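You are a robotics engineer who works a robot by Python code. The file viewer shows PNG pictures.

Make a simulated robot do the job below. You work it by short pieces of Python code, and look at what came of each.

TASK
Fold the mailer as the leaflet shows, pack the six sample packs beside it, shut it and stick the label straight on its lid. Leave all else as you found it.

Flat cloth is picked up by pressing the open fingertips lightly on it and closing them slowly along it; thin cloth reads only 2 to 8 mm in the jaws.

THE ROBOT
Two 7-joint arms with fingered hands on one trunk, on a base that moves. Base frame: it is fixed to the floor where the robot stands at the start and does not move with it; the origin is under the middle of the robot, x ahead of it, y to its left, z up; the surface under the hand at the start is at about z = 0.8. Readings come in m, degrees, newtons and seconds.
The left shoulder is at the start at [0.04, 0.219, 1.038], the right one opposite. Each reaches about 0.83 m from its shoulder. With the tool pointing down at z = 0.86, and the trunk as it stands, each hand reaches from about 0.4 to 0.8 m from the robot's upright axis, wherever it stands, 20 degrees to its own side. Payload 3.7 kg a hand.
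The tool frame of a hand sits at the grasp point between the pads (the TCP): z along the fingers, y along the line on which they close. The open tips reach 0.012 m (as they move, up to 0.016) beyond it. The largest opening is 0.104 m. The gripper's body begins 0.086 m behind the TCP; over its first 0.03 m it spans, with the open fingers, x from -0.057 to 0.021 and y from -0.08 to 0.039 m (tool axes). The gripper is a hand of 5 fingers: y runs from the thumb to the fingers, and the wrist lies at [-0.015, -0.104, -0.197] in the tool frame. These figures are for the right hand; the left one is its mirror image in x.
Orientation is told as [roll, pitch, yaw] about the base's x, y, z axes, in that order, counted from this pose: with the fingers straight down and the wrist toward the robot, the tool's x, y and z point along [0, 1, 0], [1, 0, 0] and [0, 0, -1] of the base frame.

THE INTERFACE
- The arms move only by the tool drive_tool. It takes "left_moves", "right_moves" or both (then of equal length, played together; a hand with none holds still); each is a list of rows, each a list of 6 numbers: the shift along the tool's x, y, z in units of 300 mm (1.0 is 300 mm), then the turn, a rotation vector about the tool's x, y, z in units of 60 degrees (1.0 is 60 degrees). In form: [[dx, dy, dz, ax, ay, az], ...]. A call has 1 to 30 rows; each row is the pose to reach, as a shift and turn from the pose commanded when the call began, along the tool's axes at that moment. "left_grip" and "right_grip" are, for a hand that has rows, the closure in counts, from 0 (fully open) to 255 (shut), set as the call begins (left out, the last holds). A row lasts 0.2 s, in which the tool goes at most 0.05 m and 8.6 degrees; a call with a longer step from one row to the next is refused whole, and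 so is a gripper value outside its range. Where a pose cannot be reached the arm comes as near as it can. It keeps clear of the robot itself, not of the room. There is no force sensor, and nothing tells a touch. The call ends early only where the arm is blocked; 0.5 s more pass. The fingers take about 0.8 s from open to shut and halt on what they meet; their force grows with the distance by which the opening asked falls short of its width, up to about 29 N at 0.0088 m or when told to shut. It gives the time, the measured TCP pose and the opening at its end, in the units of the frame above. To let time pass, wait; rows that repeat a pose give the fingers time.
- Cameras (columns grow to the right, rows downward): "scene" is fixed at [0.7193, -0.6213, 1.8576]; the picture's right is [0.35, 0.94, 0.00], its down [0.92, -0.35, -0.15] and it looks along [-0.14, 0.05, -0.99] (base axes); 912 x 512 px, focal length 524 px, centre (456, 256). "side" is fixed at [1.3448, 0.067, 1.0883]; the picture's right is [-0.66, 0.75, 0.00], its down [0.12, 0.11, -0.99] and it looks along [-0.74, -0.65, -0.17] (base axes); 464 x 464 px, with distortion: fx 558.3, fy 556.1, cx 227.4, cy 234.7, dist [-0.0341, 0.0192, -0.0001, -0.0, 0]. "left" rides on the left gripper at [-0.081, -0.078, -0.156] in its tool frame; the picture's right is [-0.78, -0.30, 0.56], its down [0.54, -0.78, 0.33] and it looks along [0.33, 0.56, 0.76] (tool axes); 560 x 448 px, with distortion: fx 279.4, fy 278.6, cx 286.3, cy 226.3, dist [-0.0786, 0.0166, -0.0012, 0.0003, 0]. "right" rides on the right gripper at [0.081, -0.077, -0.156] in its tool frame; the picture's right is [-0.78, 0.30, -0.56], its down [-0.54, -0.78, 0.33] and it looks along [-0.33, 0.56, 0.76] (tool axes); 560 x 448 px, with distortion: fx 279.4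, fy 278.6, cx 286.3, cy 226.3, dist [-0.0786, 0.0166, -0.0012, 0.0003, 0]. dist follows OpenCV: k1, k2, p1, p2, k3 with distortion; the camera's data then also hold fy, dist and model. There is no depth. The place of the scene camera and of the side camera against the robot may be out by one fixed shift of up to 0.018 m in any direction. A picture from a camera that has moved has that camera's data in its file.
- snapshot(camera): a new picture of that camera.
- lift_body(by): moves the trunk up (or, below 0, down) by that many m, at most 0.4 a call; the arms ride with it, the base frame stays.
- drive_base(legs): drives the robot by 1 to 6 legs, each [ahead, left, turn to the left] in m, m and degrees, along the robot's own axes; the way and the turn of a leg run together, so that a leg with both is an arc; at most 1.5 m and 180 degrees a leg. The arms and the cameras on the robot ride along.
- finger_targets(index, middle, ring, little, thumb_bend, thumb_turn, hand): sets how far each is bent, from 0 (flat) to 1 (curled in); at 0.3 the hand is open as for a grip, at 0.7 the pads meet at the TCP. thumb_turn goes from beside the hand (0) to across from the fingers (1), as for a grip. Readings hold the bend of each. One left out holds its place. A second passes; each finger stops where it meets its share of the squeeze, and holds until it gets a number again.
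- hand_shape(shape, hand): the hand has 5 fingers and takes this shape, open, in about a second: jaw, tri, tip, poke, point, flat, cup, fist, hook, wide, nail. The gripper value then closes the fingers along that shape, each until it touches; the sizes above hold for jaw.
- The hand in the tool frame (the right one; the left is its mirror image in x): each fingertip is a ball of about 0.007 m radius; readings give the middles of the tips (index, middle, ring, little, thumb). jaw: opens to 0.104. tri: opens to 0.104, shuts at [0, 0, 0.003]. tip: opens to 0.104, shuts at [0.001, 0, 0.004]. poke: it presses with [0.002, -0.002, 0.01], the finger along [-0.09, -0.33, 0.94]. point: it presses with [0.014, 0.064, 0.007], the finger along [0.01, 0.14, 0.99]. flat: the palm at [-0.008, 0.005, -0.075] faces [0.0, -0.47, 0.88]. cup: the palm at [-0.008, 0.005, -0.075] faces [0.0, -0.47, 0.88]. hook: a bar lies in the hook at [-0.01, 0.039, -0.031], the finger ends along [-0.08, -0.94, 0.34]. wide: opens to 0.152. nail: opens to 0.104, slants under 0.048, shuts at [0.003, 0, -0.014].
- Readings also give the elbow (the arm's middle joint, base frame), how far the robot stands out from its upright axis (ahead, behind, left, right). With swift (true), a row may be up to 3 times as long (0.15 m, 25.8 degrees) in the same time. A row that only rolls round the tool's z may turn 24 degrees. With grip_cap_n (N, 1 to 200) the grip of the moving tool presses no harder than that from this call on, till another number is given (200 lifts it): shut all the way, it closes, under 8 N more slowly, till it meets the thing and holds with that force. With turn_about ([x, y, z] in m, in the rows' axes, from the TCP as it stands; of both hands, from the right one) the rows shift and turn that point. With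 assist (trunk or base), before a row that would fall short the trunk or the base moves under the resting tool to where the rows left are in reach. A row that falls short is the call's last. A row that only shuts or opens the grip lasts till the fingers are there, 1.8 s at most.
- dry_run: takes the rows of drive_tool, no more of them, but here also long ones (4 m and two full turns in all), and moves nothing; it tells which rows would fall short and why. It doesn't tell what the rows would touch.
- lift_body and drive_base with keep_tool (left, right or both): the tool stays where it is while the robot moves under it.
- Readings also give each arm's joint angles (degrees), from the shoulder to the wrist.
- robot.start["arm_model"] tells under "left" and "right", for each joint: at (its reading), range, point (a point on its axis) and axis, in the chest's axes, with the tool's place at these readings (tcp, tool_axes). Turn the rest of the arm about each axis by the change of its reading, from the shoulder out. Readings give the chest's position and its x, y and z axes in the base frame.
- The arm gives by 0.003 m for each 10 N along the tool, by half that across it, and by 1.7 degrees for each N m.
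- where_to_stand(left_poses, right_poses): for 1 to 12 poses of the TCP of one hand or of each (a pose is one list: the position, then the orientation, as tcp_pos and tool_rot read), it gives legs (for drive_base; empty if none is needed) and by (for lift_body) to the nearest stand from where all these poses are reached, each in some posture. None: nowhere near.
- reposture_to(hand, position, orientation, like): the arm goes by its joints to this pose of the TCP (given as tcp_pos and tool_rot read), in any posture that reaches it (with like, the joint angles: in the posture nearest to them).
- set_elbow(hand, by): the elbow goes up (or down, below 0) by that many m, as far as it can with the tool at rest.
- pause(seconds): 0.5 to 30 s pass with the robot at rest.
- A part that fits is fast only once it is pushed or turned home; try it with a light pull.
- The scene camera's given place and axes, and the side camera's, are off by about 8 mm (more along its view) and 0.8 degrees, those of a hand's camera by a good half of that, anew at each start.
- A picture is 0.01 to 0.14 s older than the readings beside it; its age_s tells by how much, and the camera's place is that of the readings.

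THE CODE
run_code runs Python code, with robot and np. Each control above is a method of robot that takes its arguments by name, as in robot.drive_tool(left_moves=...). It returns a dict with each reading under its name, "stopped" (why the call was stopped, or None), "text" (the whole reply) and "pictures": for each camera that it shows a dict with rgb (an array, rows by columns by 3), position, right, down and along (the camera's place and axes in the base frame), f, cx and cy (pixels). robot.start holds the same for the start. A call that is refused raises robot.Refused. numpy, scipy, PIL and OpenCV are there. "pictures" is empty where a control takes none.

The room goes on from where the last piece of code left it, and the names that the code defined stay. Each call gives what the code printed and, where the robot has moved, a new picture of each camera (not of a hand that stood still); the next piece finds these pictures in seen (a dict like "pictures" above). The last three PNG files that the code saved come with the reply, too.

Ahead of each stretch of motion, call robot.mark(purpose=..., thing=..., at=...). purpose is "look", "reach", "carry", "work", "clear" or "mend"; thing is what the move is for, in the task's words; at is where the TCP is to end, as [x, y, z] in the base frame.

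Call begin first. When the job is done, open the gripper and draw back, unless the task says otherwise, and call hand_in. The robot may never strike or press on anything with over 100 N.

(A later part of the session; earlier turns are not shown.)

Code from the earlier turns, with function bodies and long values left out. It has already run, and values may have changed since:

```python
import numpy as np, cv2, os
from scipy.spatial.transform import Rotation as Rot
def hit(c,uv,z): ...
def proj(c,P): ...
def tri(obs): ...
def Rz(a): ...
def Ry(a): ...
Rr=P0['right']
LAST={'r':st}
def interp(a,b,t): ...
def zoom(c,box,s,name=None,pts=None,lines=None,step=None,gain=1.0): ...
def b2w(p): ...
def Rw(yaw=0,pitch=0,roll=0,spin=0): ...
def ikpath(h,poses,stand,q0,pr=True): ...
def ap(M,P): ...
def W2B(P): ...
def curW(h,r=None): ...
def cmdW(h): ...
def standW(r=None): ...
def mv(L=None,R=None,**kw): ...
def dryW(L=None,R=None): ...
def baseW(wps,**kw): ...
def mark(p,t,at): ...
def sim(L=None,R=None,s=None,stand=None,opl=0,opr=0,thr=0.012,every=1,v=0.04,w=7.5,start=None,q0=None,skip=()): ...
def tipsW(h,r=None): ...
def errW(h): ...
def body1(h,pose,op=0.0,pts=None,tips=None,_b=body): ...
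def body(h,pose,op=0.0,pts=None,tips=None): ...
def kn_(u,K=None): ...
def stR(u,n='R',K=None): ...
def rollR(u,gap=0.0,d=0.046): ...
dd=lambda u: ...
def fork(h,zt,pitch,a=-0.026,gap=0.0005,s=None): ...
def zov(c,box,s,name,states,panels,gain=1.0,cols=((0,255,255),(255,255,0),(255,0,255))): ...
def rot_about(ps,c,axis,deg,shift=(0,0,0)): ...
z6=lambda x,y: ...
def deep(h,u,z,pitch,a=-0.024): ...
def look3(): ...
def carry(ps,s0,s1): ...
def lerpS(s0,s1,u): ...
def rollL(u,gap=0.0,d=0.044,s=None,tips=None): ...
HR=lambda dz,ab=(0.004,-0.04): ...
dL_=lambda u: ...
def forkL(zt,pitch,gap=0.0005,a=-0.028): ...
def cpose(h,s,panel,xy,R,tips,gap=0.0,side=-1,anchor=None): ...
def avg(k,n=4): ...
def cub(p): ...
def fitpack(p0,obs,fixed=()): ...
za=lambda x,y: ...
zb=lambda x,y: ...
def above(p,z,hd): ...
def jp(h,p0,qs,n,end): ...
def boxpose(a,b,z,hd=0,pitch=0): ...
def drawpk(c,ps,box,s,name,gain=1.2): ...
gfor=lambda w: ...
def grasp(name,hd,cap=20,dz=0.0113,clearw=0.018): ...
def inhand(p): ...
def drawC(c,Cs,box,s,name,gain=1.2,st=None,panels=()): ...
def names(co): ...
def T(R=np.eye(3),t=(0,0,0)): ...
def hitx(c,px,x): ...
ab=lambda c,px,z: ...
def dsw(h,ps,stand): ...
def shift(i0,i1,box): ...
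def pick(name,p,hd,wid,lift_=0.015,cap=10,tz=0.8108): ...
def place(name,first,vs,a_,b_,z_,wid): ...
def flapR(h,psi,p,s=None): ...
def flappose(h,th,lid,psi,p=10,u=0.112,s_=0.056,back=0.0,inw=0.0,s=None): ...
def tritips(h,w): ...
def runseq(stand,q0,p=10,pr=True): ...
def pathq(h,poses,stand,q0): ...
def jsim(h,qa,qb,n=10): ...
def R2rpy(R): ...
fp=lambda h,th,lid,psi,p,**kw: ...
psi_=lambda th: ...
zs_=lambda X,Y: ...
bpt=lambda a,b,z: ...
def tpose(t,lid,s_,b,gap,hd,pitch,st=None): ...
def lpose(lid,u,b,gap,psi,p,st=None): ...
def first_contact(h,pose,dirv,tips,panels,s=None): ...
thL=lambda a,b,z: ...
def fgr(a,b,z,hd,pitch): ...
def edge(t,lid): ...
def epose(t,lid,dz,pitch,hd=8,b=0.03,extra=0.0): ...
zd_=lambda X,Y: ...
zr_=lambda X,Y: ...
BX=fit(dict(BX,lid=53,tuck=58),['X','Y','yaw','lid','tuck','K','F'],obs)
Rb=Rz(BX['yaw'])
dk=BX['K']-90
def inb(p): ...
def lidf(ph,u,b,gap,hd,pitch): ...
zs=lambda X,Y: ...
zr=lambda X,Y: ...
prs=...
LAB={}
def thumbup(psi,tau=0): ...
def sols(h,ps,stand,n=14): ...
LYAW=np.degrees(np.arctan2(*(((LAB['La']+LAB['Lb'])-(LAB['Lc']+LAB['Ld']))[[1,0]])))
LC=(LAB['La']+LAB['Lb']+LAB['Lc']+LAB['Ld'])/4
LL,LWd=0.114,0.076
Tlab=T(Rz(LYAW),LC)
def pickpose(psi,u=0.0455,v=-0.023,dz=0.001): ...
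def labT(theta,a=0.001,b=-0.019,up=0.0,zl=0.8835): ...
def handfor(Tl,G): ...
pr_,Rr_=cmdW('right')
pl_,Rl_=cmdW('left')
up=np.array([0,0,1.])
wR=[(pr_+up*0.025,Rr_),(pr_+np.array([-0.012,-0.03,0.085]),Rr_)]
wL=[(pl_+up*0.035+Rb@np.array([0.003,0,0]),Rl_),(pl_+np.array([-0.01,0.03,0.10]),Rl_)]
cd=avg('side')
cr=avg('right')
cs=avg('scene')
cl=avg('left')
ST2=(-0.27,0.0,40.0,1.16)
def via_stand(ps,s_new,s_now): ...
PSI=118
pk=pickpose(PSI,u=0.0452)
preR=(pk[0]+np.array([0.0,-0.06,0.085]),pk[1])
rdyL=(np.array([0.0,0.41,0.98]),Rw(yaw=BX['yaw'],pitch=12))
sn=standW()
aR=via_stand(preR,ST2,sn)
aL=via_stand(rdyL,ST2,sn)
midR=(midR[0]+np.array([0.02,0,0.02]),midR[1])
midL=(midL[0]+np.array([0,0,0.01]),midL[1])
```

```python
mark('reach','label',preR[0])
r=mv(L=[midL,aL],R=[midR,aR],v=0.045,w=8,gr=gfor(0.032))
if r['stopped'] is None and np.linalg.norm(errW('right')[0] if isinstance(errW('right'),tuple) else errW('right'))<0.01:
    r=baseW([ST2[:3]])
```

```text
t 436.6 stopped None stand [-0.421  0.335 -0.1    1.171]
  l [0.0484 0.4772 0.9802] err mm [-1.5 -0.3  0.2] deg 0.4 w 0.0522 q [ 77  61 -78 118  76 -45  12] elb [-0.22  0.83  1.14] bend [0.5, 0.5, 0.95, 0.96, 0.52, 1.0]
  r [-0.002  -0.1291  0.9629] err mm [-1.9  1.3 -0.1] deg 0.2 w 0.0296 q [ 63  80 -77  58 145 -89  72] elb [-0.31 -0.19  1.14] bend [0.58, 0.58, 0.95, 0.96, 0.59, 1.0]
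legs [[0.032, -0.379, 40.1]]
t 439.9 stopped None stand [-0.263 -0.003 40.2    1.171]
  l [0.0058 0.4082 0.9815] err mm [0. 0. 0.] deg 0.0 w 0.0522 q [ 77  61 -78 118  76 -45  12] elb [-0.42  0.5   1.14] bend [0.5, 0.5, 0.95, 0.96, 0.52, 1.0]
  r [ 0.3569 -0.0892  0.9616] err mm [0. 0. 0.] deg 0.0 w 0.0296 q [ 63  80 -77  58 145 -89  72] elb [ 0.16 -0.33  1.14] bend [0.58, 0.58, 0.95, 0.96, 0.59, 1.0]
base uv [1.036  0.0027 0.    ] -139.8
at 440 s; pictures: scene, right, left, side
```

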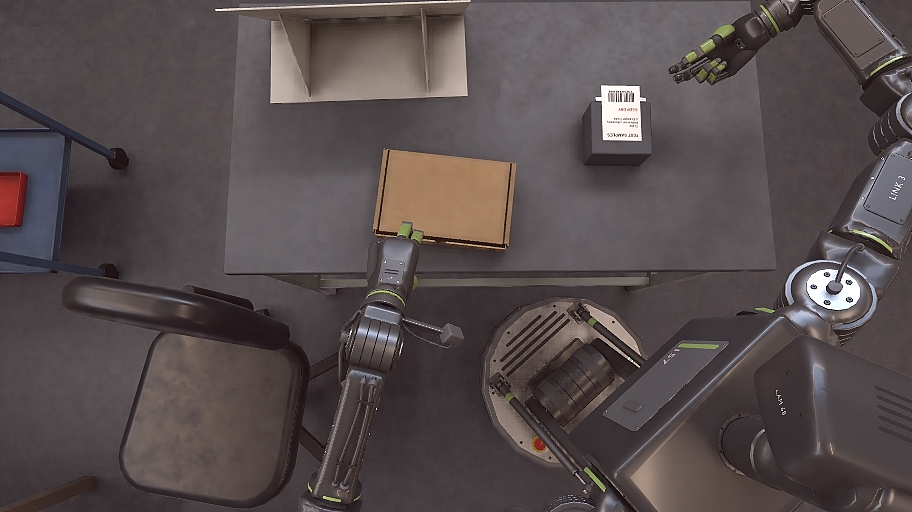

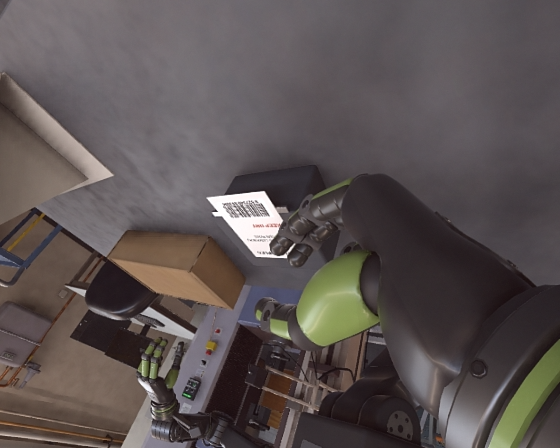

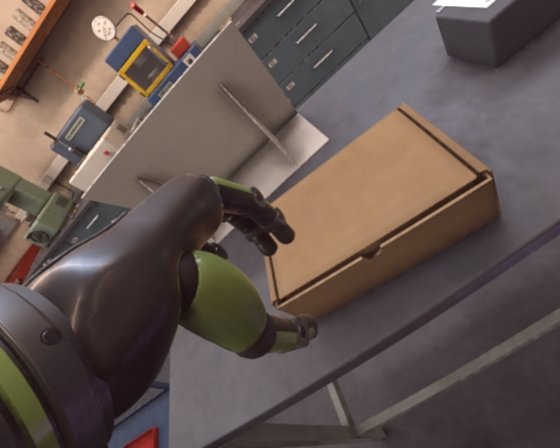

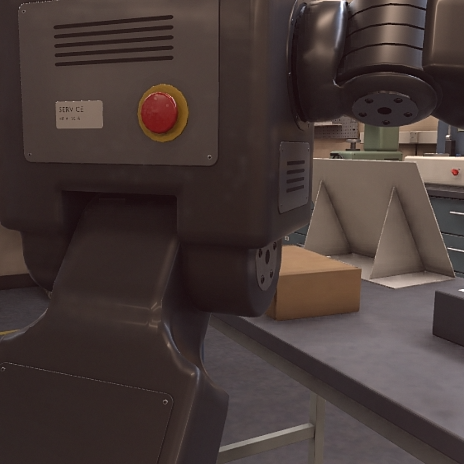

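```python
cr=avg('right',6);cs=avg('scene',6)
def pj(c,Pw): return proj(c,W2B(np.atleast_2d(Pw)))
lp=[ap(Tlab,[u,v,0])[0] for u,v in((LL/2,LWd/2),(LL/2,-LWd/2),(-LL/2,-LWd/2),(-LL/2,LWd/2),(LL/2,LWd/2))]
zoom(cr,(195,160,345,335),6,'a.png',pts=list(pj(cr,np.array(lp)))+list(pj(cr,tipsW('right')[[0,1,4]]))+list(pj(cr,np.array([LAB[k] for k in('barRf','barLf')]))),step=10)
zoom(cs,(585,10,790,150),5,'b.png',pts=list(pj(cs,np.array(lp)))+list(pj(cs,tipsW('right'))),step=10,gain=1.3)
print(tipsW('right'));print(np.array(LAST['r']['right_fingertips']))
```

```text
[[ 0.3621 -0.0816  0.938 ]
 [ 0.347  -0.09    0.9389]
 [ 0.3604 -0.1496  0.9681]
 [ 0.3533 -0.1625  0.9697]
 [ 0.3551 -0.0861  0.9852]]
[[ 0.0082  0.0236  0.0043]
 [-0.009   0.0227  0.0039]
 [-0.0252 -0.0065 -0.055 ]
 [-0.0375 -0.008  -0.0631]
 [-0.0002 -0.0236  0.0036]]
at 440 s; pictures: a.png, b.png
```

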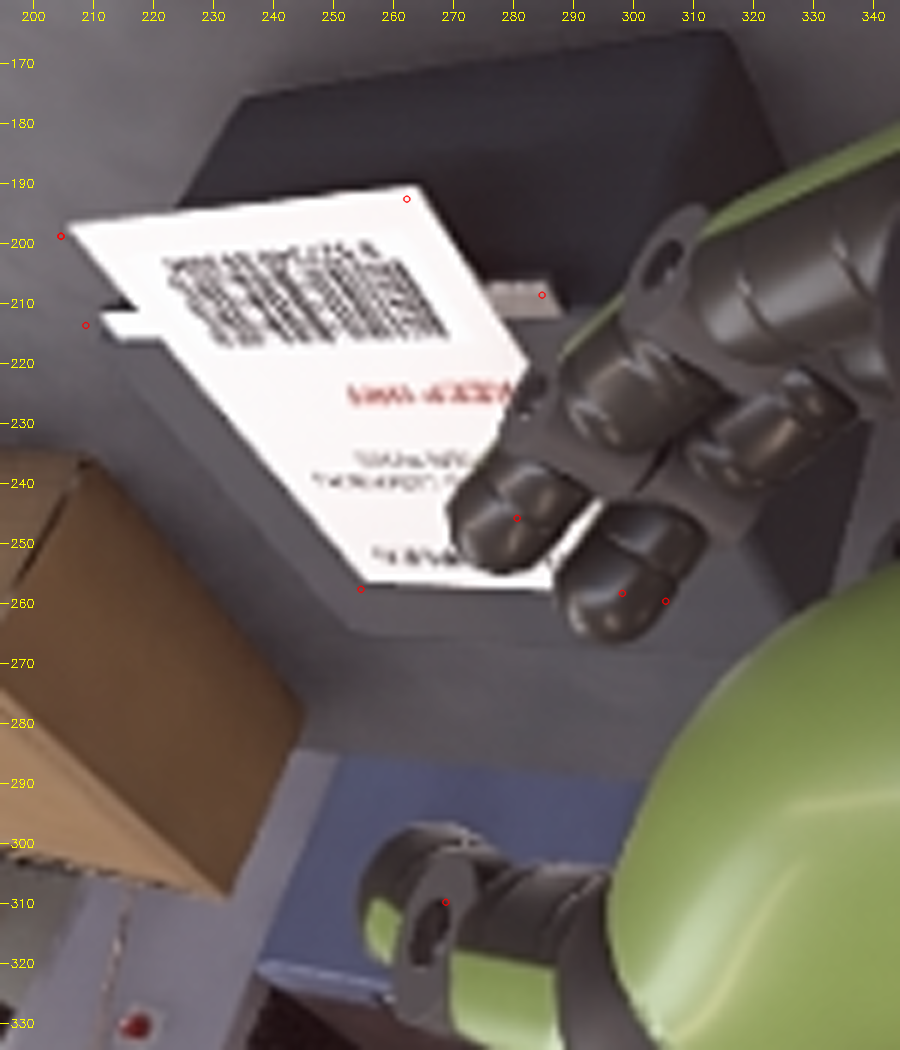

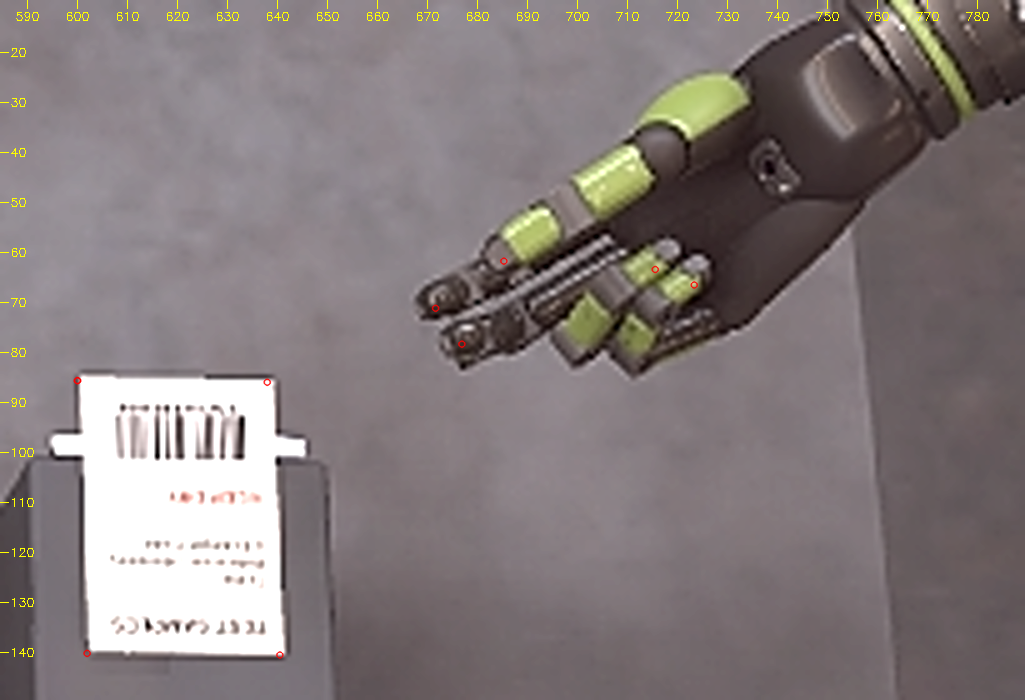

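```python
z6=lambda X,Y:(195+X/6-0.5,160+Y/6-0.5)
new={'Lb':(418,185),'La':(66,226),'Ld':(366,583),'barRf':(548,280),'barLf':(99,314)}
for k,v in new.items():
    p2,e2=tri([(cs,zs(*prs[k][0])),(cr,z6(*v))]);p3,e3=tri([(cs,zs(*prs[k][0])),(cr,z6(*v)),(Rr,zr(*prs[k][1]))])
    print(k,b2w(p2).round(4),e2,b2w(p3).round(4),e3,b2w(hit(cr,z6(*v),0.877)).round(4))
pc,Rc=curW('right')
z5=lambda X,Y:(585+X/5-0.5,10+Y/5-0.5)
for nm,uv in(('ring kn',(555,335)),('ring kn2',(577,368)),('little kn',(633,377)),('little kn2',(610,350)),('edge',(750,322))):
    for zz in (0.945,0.96):
        print(nm,zz,(Rc.T@(b2w(hit(cs,z5(*uv),zz))-pc)).round(3))
pk=pickpose(PSI,u=0.0452)
for k in('Lb','barRf','barRn','bodyRf'): print(k,(pk[1].T@(LAB[k]-pk[0])).round(3))
```

```text
Lb [ 0.3649 -0.0424  0.8762] [0.0002, 0.0002] [ 0.3631 -0.0409  0.8753] [0.0025, 0.0009, 0.0027] [ 0.3657 -0.0429  0.877 ]
La [0.3667 0.0352 0.8761] [0.0006, 0.0006] [0.3657 0.0361 0.876 ] [0.0015, 0.0007, 0.0015] [0.3671 0.0335 0.877 ]
Ld [0.2523 0.0378 0.876 ] [0.0003, 0.0003] [0.2515 0.039  0.8755] [0.0015, 0.0007, 0.0017] [0.2536 0.0362 0.877 ]
barRf [ 0.3403 -0.0536  0.8749] [0.0004, 0.0004] [ 0.3383 -0.0518  0.8738] [0.0028, 0.0009, 0.003] [ 0.3427 -0.055   0.877 ]
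barLf [0.3429 0.0473 0.875 ] [0.0006, 0.0006] [0.3419 0.0485 0.8748] [0.0017, 0.0008, 0.0017] [0.3445 0.0439 0.877 ]
ring kn 0.945 [-0.024  0.017 -0.025]
ring kn 0.96 [-0.027  0.002 -0.014]
ring kn2 0.945 [-0.039  0.017 -0.025]
ring kn2 0.96 [-0.042  0.002 -0.015]
little kn 0.945 [-0.052  0.017 -0.041]
little kn 0.96 [-0.055  0.002 -0.031]
little kn2 0.945 [-0.039  0.017 -0.04 ]
little kn2 0.96 [-0.042  0.002 -0.029]
edge 0.945 [-0.055  0.017 -0.092]
edge 0.96 [-0.058  0.002 -0.08 ]
Lb [ 0.002  0.001 -0.016]
barRf [-0.025  0.003 -0.014]
barRn [-0.032  0.002 -0.01 ]
bodyRf [-0.037  0.004 -0.017]
at 440 s; pictures: none, as the robot has not moved
```

```python
for k,v in {'La':(0.3667,0.0352,0.8761),'Lb':(0.3649,-0.0424,0.8762),'Ld':(0.2523,0.0378,0.876),'Lc':(0.2500,-0.0395,0.876),'barRf':(0.3403,-0.0536,0.875),'barRn':(0.3322,-0.0533,0.875),'bodyRf':(0.3300,-0.0615,0.874)}.items(): LAB[k]=np.array(v)
LYAW=np.degrees(np.arctan2(*(((LAB['La']+LAB['Lb'])-(LAB['Lc']+LAB['Ld']))[[1,0]])));LC=(LAB['La']+LAB['Lb']+LAB['Lc']+LAB['Ld'])/4;Tlab=T(Rz(LYAW),LC);print(LYAW,LC)
sn=standW();qn=np.array(LAST['r']['right_joint angles'])
for psi in (122,126,130):
    pk=pickpose(psi,u=0.0455,v=-0.024);pre=(pk[0]+np.array([0.004,-0.035,0]),pk[1])
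    print(psi,pk[0],round(dsw('right',pk,sn),3),round(dsw('right',pre,sn),3),[(k,(pk[1].T@(LAB[k]-pk[0])).round(3)[[0,2]].tolist()) for k in('Lb','barRf','bodyRf')])
    ikpath('right',[pre,pk],sn,qn)
    dryW(R=[pre,pk])
```

```text
-1.3740356483889327 [ 0.3085 -0.0022  0.8761]
122 [ 0.3552 -0.0303  0.8771] 0.576 0.584 [('Lb', [0.002, -0.015]), ('barRf', [-0.025, -0.012]), ('bodyRf', [-0.038, -0.013])]
[ 0.359 -0.065  0.877] err 0.000 [ 53  66 -74  42 143 -91  61] elb [ 0.18 -0.28  1.09] wr [ 0.45 -0.24  0.98]
[ 0.355 -0.03   0.877] err 0.000 [ 51  65 -68  47 139 -87  66] elb [ 0.18 -0.28  1.08] wr [ 0.45 -0.21  0.98]
DRY: every row is in reach
126 [ 0.3554 -0.0301  0.8771] 0.587 0.595 [('Lb', [0.0, -0.015]), ('barRf', [-0.026, -0.01]), ('bodyRf', [-0.039, -0.01])]
[ 0.359 -0.065  0.877] err 0.000 [ 57  62 -76  35 141 -96  57] elb [ 0.19 -0.26  1.09] wr [ 0.46 -0.23  0.98]
[ 0.355 -0.03   0.877] err 0.000 [ 55  61 -71  40 138 -93  63] elb [ 0.19 -0.26  1.08] wr [ 0.46 -0.2   0.98]
DRY: every row is in reach
130 [ 0.3556 -0.03    0.8771] 0.597 0.604 [('Lb', [-0.001, -0.015]), ('barRf', [-0.027, -0.008]), ('bodyRf', [-0.04, -0.008])]
[ 0.36  -0.065  0.877] err 0.000 [  56   56  -65   25  129 -104   54] elb [ 0.2  -0.23  1.07] wr [ 0.47 -0.23  0.98]
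[ 0.356 -0.03   0.877] err 0.000 [  55   56  -62   33  128 -100   60] elb [ 0.19 -0.23  1.07] wr [ 0.47 -0.19  0.98]
DRY: every row is in reach
at 440 s; pictures: scene, side
```

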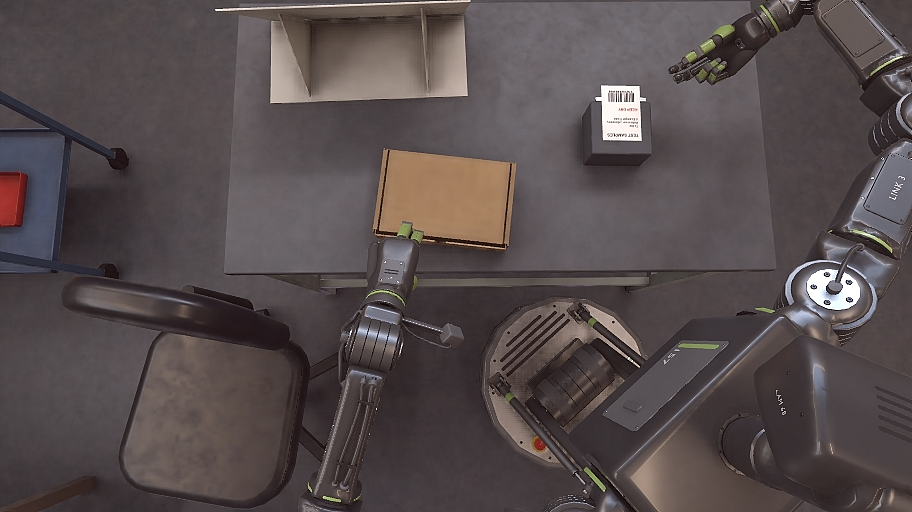

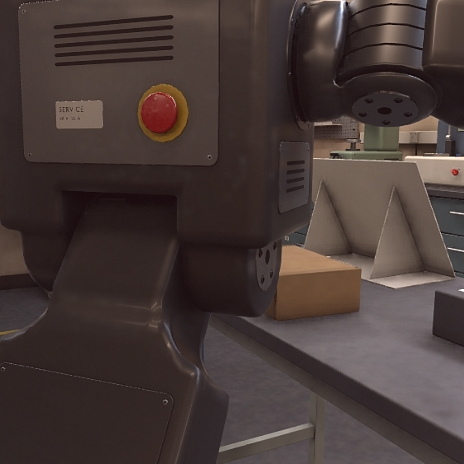

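```python
PSI=126;pk=pickpose(PSI,u=0.0455,v=-0.024);pre=(pk[0]+np.array([0.004,-0.037,0]),pk[1])
mid=interp(cmdW('right'),pre,0.7);mid=(np.r_[mid[0][0],-0.078,0.9],mid[1])
mark('reach','label',pk[0])
r=mv(R=[mid,pre],v=[0.03,0.015])
cr=avg('right',6);cs=avg('scene',6)
lp=[LAB[k] for k in('La','Lb','Lc','Ld','barRf')]
zoom(cr,(190,170,350,345),6,'a.png',pts=list(pj(cr,np.array(lp)))+list(pj(cr,tipsW('right')[[0,1,4]])),step=10)
zoom(cs,(585,30,745,150),6,'b.png',pts=list(pj(cs,np.array(lp)))+list(pj(cs,tipsW('right'))),step=10,gain=1.3)
print(tipsW('right'))
```

```text
t 441.3 stopped None stand [-0.263 -0.002 40.2    1.171]
  l [0.0057 0.4082 0.9814] err mm [-0.   0.1 -0.1] deg 0.0 w 0.0522 q [ 77  61 -78 118  76 -45  12] elb [-0.42  0.5   1.14] bend [0.5, 0.5, 0.95, 0.96, 0.52, 1.0]
  r [ 0.3602 -0.0673  0.8768] err mm [ 0.8 -0.2 -0.3] deg 0.3 w 0.0296 q [ 58  62 -78  35 142 -96  57] elb [ 0.19 -0.26  1.09] bend [0.58, 0.58, 0.95, 0.96, 0.59, 1.0]
[[ 0.3643 -0.059   0.8532]
 [ 0.3507 -0.0695  0.8541]
 [ 0.3725 -0.1266  0.8833]
 [ 0.3673 -0.1404  0.8847]
 [ 0.3579 -0.0646  0.9004]]
at 441 s; pictures: scene, right, side, a.png, b.png
```

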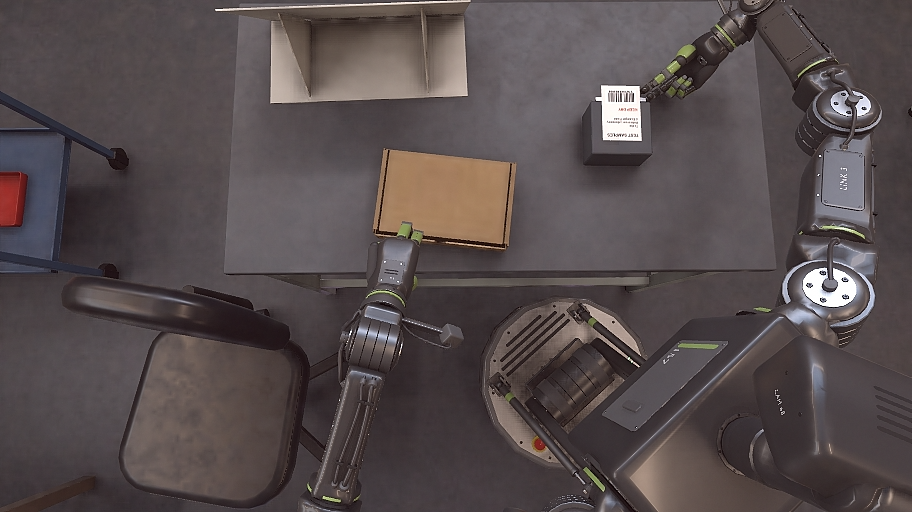

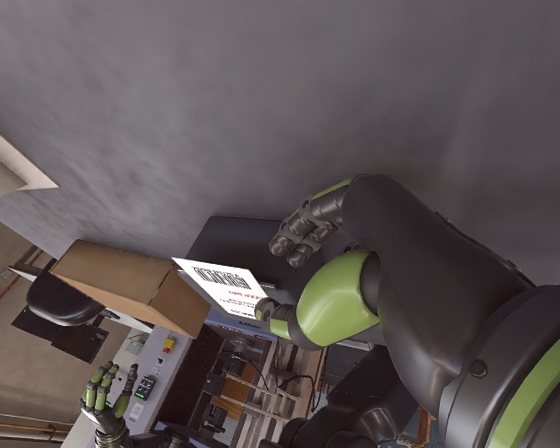

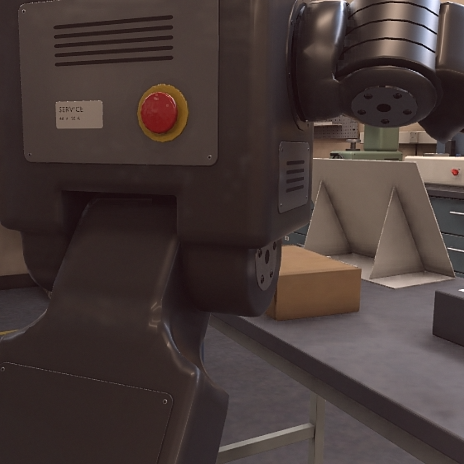

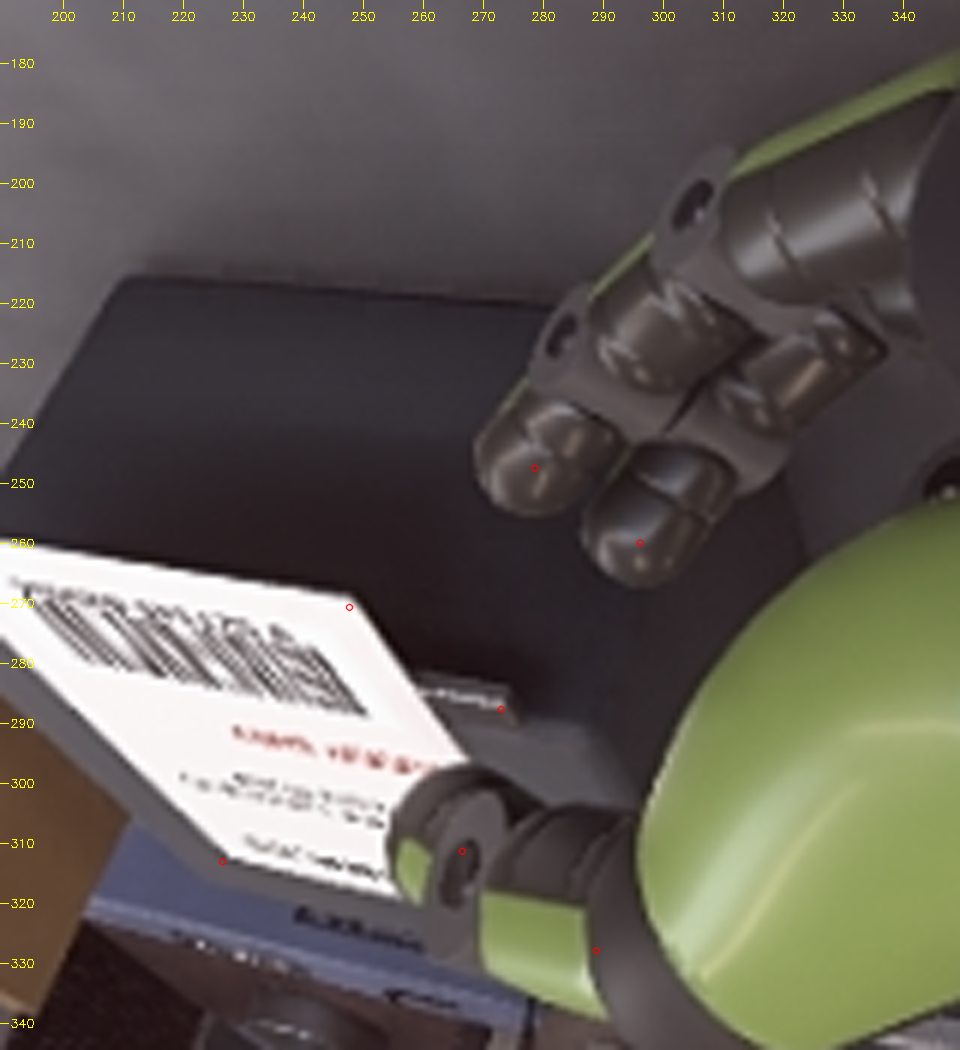

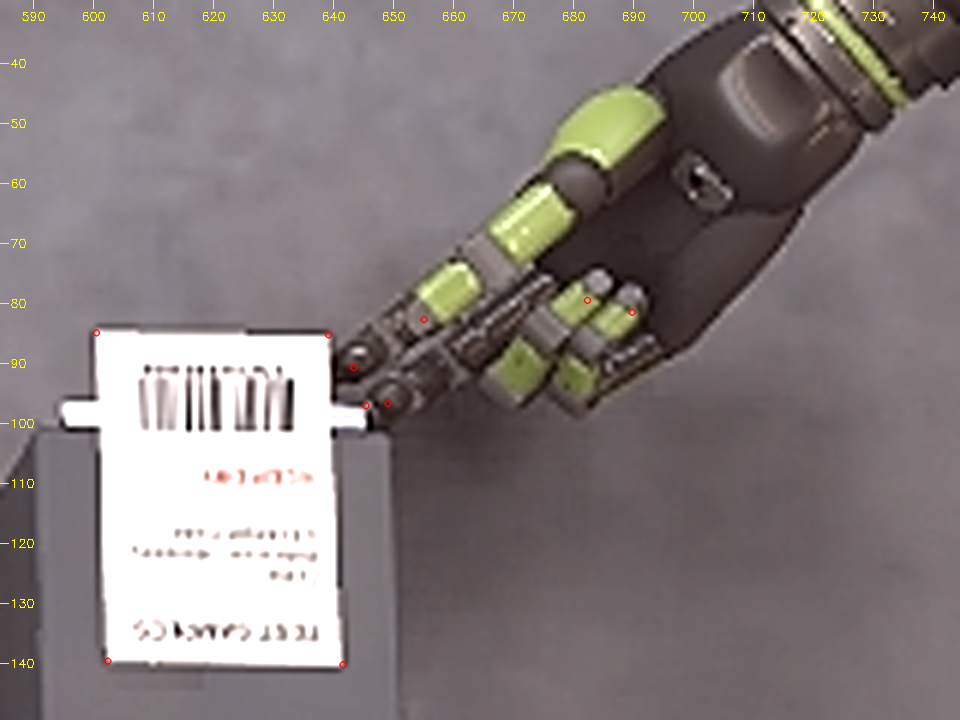

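```python
pk=pickpose(PSI,u=0.0463,v=-0.0235,dz=0.0008)
r=mv(R=[(pk[0]-np.array([0.0004,0,0]),pk[1])],v=0.013)
cr=avg('right',6);cs=avg('scene',6)
zoom(cr,(190,190,350,365),6,'a.png',pts=list(pj(cr,np.array(lp)))+list(pj(cr,tipsW('right')[[0,1,4]])),step=10)
zoom(cs,(585,30,745,150),6,'b.png',pts=list(pj(cs,np.array(lp)))+list(pj(cs,tipsW('right'))),step=10,gain=1.3)
print(tipsW('right'));print(ap(np.linalg.inv(Tlab),tipsW('right')).round(4))
```

```text
t 442.5 stopped None stand [-0.263 -0.003 40.2    1.171]
  l [0.0056 0.408  0.9815] err mm [-0.2 -0.2  0. ] deg 0.0 w 0.0522 q [ 77  61 -78 118  76 -45  12] elb [-0.42  0.5   1.14] bend [0.5, 0.5, 0.95, 0.96, 0.52, 1.0]
  r [ 0.3563 -0.0297  0.8778] err mm [ 0.5 -0.   0.9] deg 0.1 w 0.0296 q [ 58  62 -77  40 141 -92  62] elb [ 0.19 -0.26  1.09] bend [0.58, 0.58, 0.95, 0.96, 0.59, 1.0]
[[ 0.3605 -0.0214  0.8542]
 [ 0.3468 -0.0318  0.8551]
 [ 0.3682 -0.089   0.8843]
 [ 0.363  -0.1028  0.8858]
 [ 0.3541 -0.0269  0.9014]]
[[ 0.0524 -0.0179 -0.0219]
 [ 0.039  -0.0287 -0.021 ]
 [ 0.0618 -0.0853  0.0082]
 [ 0.0569 -0.0992  0.0097]
 [ 0.0462 -0.0236  0.0253]]
at 443 s; pictures: scene, right, side, a.png, b.png
```

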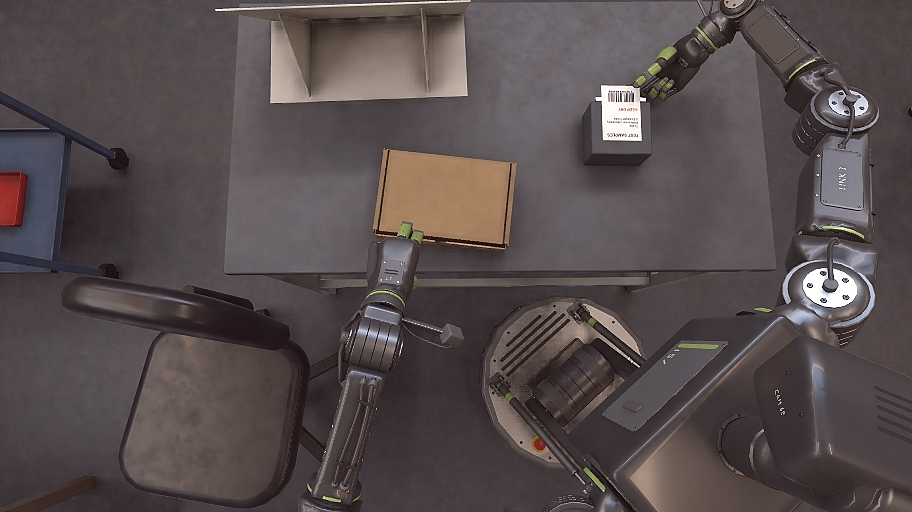

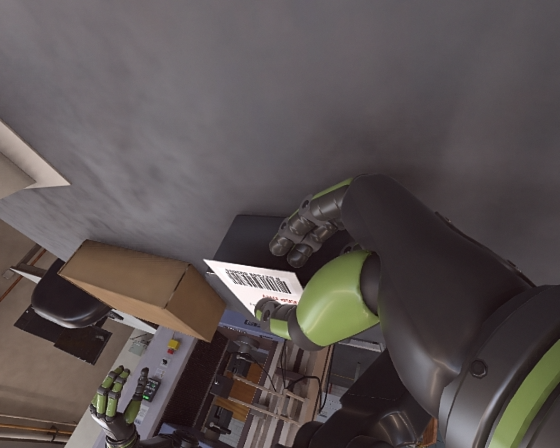

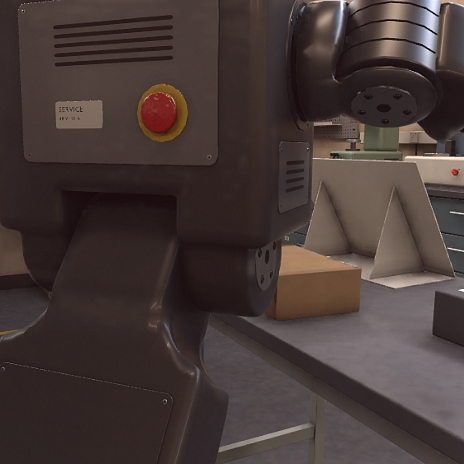

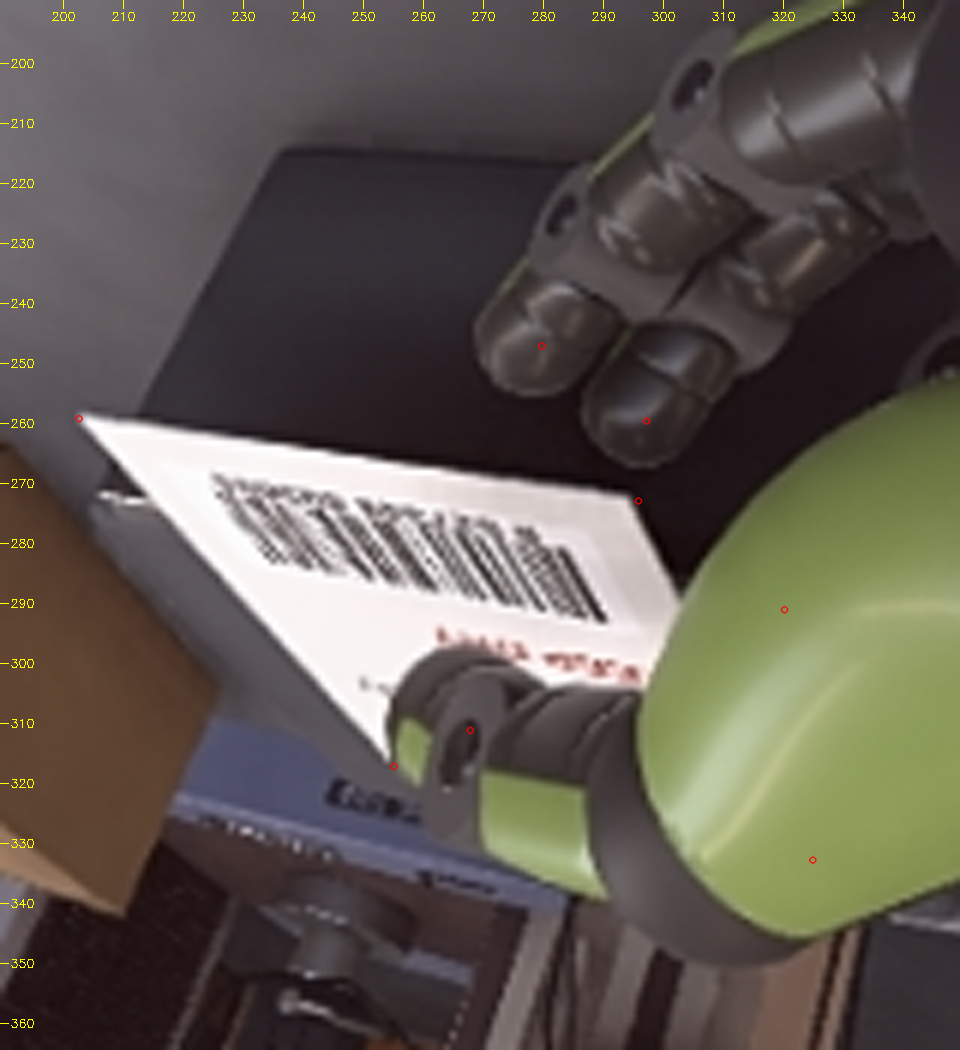

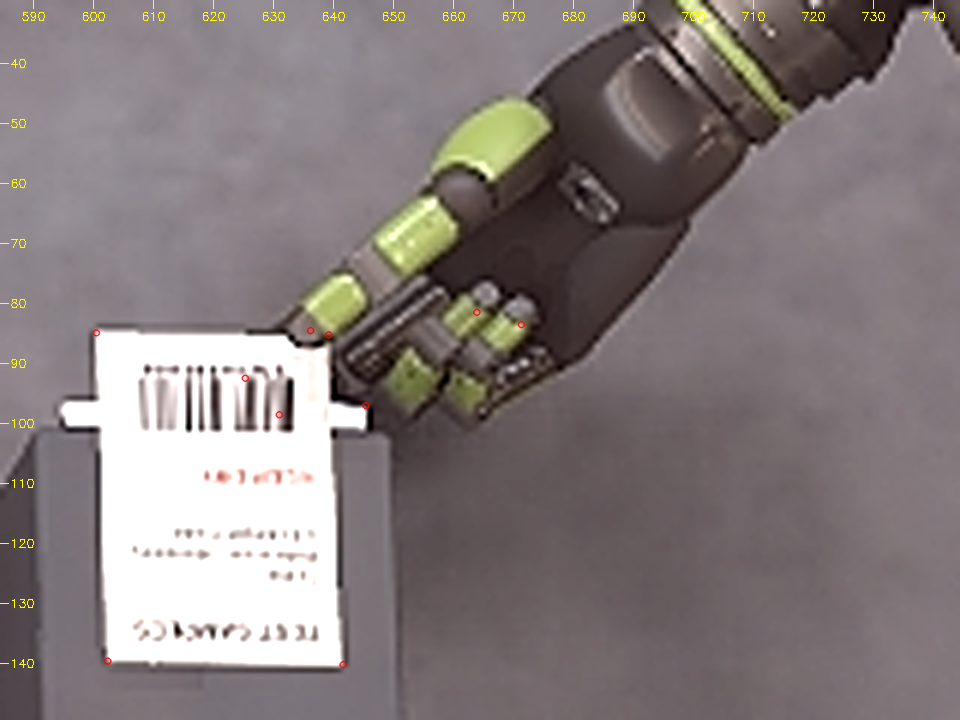

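```python
r=mv(R=[cmdW('right')],gr=255,grip_cap_n=7.5)
cr=avg('right',6);cs=avg('scene',6)
zoom(cr,(190,190,350,365),6,'a.png',pts=list(pj(cr,np.array(lp)))+list(pj(cr,tipsW('right')[[0,1,4]])),step=10)
zoom(cs,(585,30,745,150),6,'b.png',pts=list(pj(cs,np.array(lp)))+list(pj(cs,tipsW('right'))),step=10,gain=1.3)
print(np.array(r['right_fingertips']));print(ap(np.linalg.inv(Tlab),tipsW('right')).round(4))
```

```text
t 444.0 stopped None stand [-0.263 -0.002 40.2    1.171]
  l [0.0056 0.4081 0.9815] err mm [-0.2 -0.1  0. ] deg 0.0 w 0.0522 q [ 77  61 -78 118  76 -45  12] elb [-0.42  0.5   1.14] bend [0.5, 0.5, 0.95, 0.96, 0.52, 1.0]
  r [ 0.3565 -0.0294  0.8781] err mm [0.6 0.2 1.2] deg 0.1 w 0.0 q [ 58  62 -77  40 141 -92  62] elb [ 0.19 -0.26  1.09] bend [0.7, 0.69, 0.95, 0.96, 0.7, 1.0]
[[ 0.0087  0.0057  0.0047]
 [-0.009   0.007   0.0042]
 [-0.0252 -0.0065 -0.055 ]
 [-0.0375 -0.008  -0.0631]
 [ 0.     -0.0075  0.0034]]
[[ 0.0527 -0.017  -0.0037]
 [ 0.0389 -0.0282 -0.005 ]
 [ 0.0621 -0.085   0.0085]
 [ 0.0572 -0.0989  0.01  ]
 [ 0.0465 -0.0234  0.0095]]
at 444 s; pictures: scene, right, side, a.png, b.png
```

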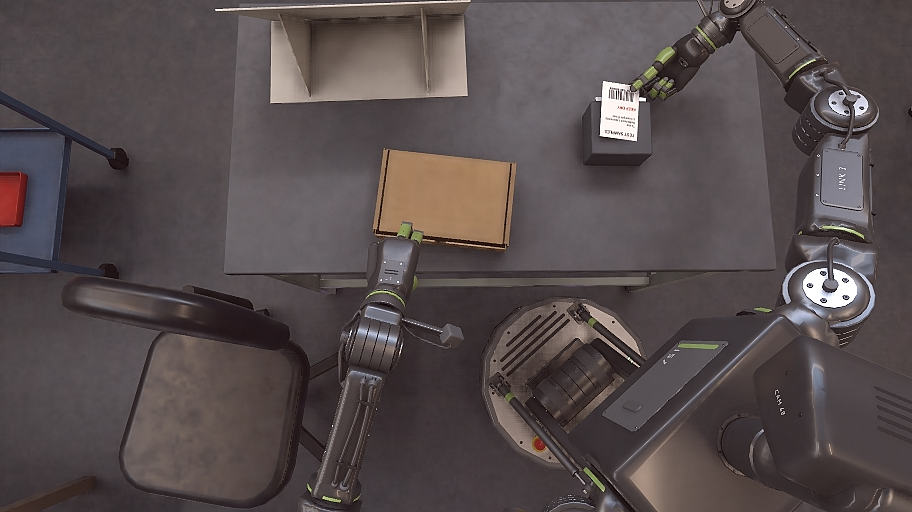

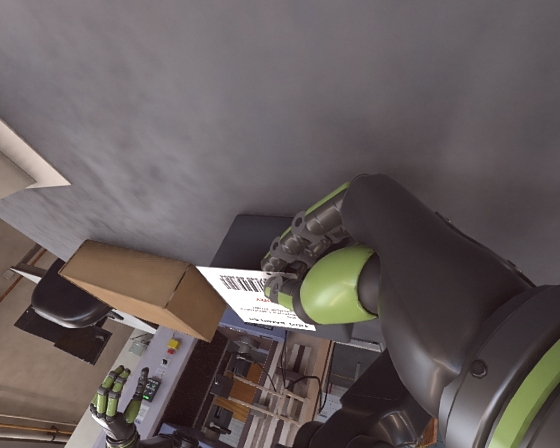

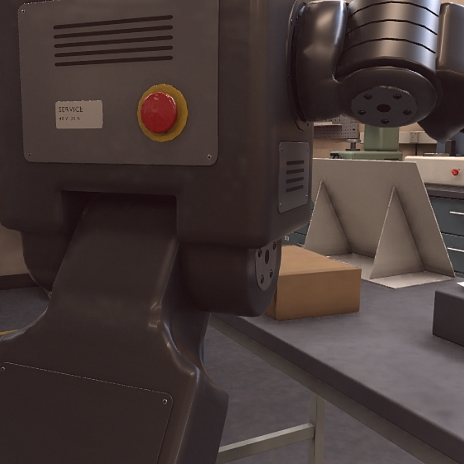

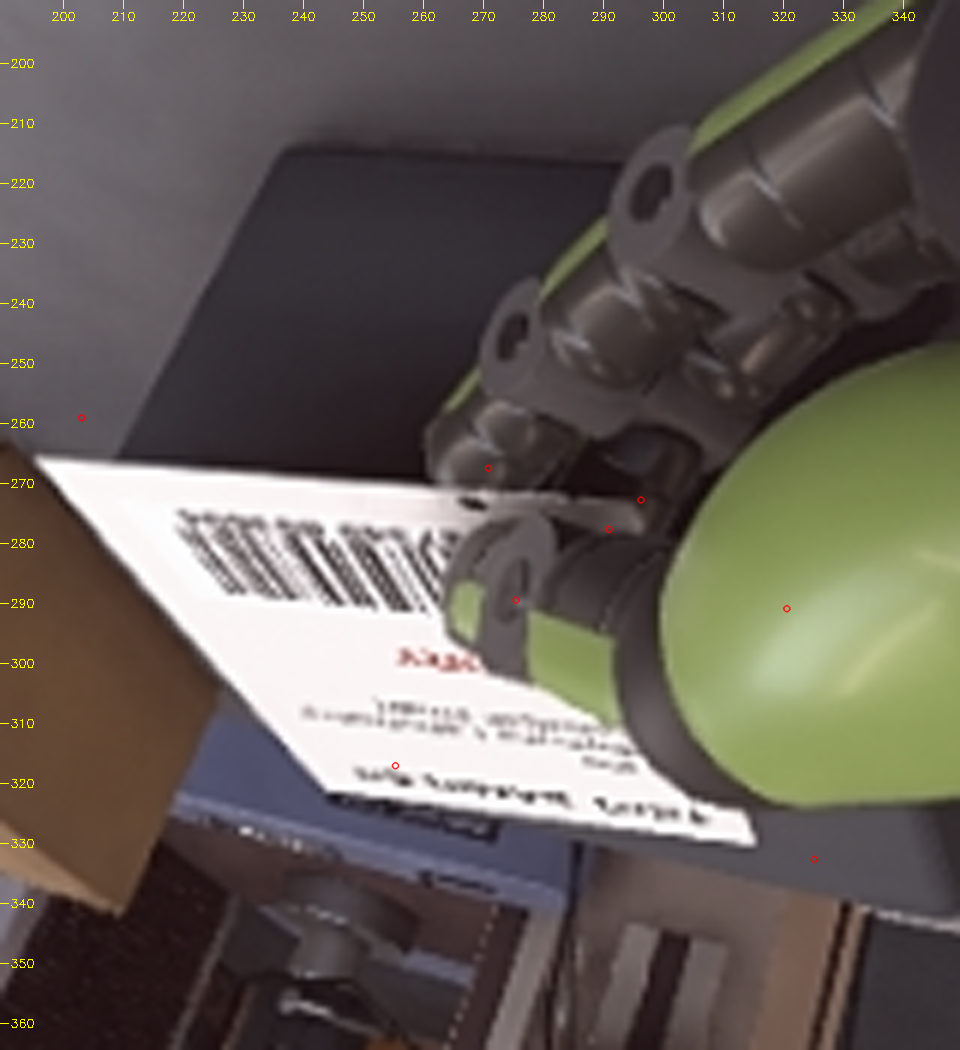

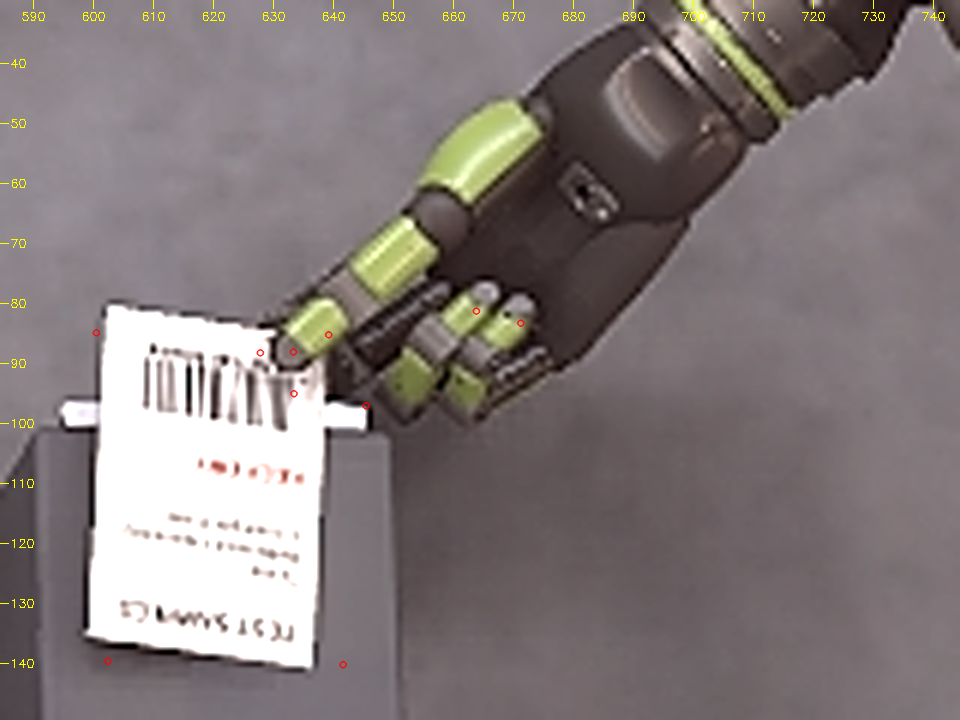

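```python
from scipy.optimize import least_squares
LL,LWd=0.114,0.076
CORN={'La':(LL/2,LWd/2,0),'Lb':(LL/2,-LWd/2,0),'Lc':(-LL/2,-LWd/2,0),'Ld':(-LL/2,LWd/2,0)}
zz=lambda x0,y0,s:(lambda X,Y:(x0+(X+.5)/s-0.5,y0+(Y+.5)/s-0.5))
def fitlab(obs,T0,extra=None):
    def mk(x): return T0@T(Rot.from_rotvec(x[3:]).as_matrix(),x[:3])
    def res(x):
        M=mk(x);o=[w_*(pj(c_,ap(M,CORN[k]))[0]-np.array(uv)) for c_,k,uv,w_ in obs]
        if extra is not None: o.append(extra(M))
        return np.concatenate(o)
    s_=least_squares(res,np.zeros(6),x_scale=[.001]*3+[.01]*3);print('res',s_.fun.round(1));return mk(s_.x)
a6=zz(190,190,6);b6=zz(585,30,6)
obs=[(cr,'La',a6(34,456),1),(cr,'Lb',a6(646,503),0.5),(cr,'Ld',a6(329,792),1),(cr,'Lc',a6(756,845),1),(cs,'La',b6(107,304),1),(cs,'Ld',b6(85,635),1),(cs,'Lc',b6(313,668),1)]
T1=fitlab(obs,Tlab)
print(T1[:3,3],Rot.from_matrix(T1[:3,:3]).as_euler('ZYX',degrees=True))
print('tips in label',ap(np.linalg.inv(T1),tipsW('right')).round(4))
pc,Rc=curW('right');G=np.linalg.inv(T1)@T(Rc,pc);print(G.round(3))
zoom(cs,(360,135,530,265),6,'a.png',step=10,gain=1.3)
cl=avg('left',6);zoom(cl,(255,90,515,330),4,'b.png',step=10,gain=1.3)
```

```text
res [ 0.7  0.3 -0.8 -0.  -0.4 -0.2 -0.2 -0.2  0.1  0.3  0.9 -0.2 -0.2 -0.6]
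[0.3109 0.0021 0.8804] [-6.0349 -0.1473  6.9212]
tips in label [[ 0.0519 -0.0181 -0.006 ]
 [ 0.0391 -0.0304 -0.0058]
 [ 0.0669 -0.0831  0.0142]
 [ 0.0632 -0.0971  0.0174]
 [ 0.0464 -0.0232  0.008 ]]
[[ 0.742 -0.003 -0.671  0.049]
 [ 0.666 -0.121  0.736 -0.027]
 [-0.083 -0.993 -0.088  0.001]
 [ 0.     0.     0.     1.   ]]
at 444 s; pictures: a.png, b.png
```

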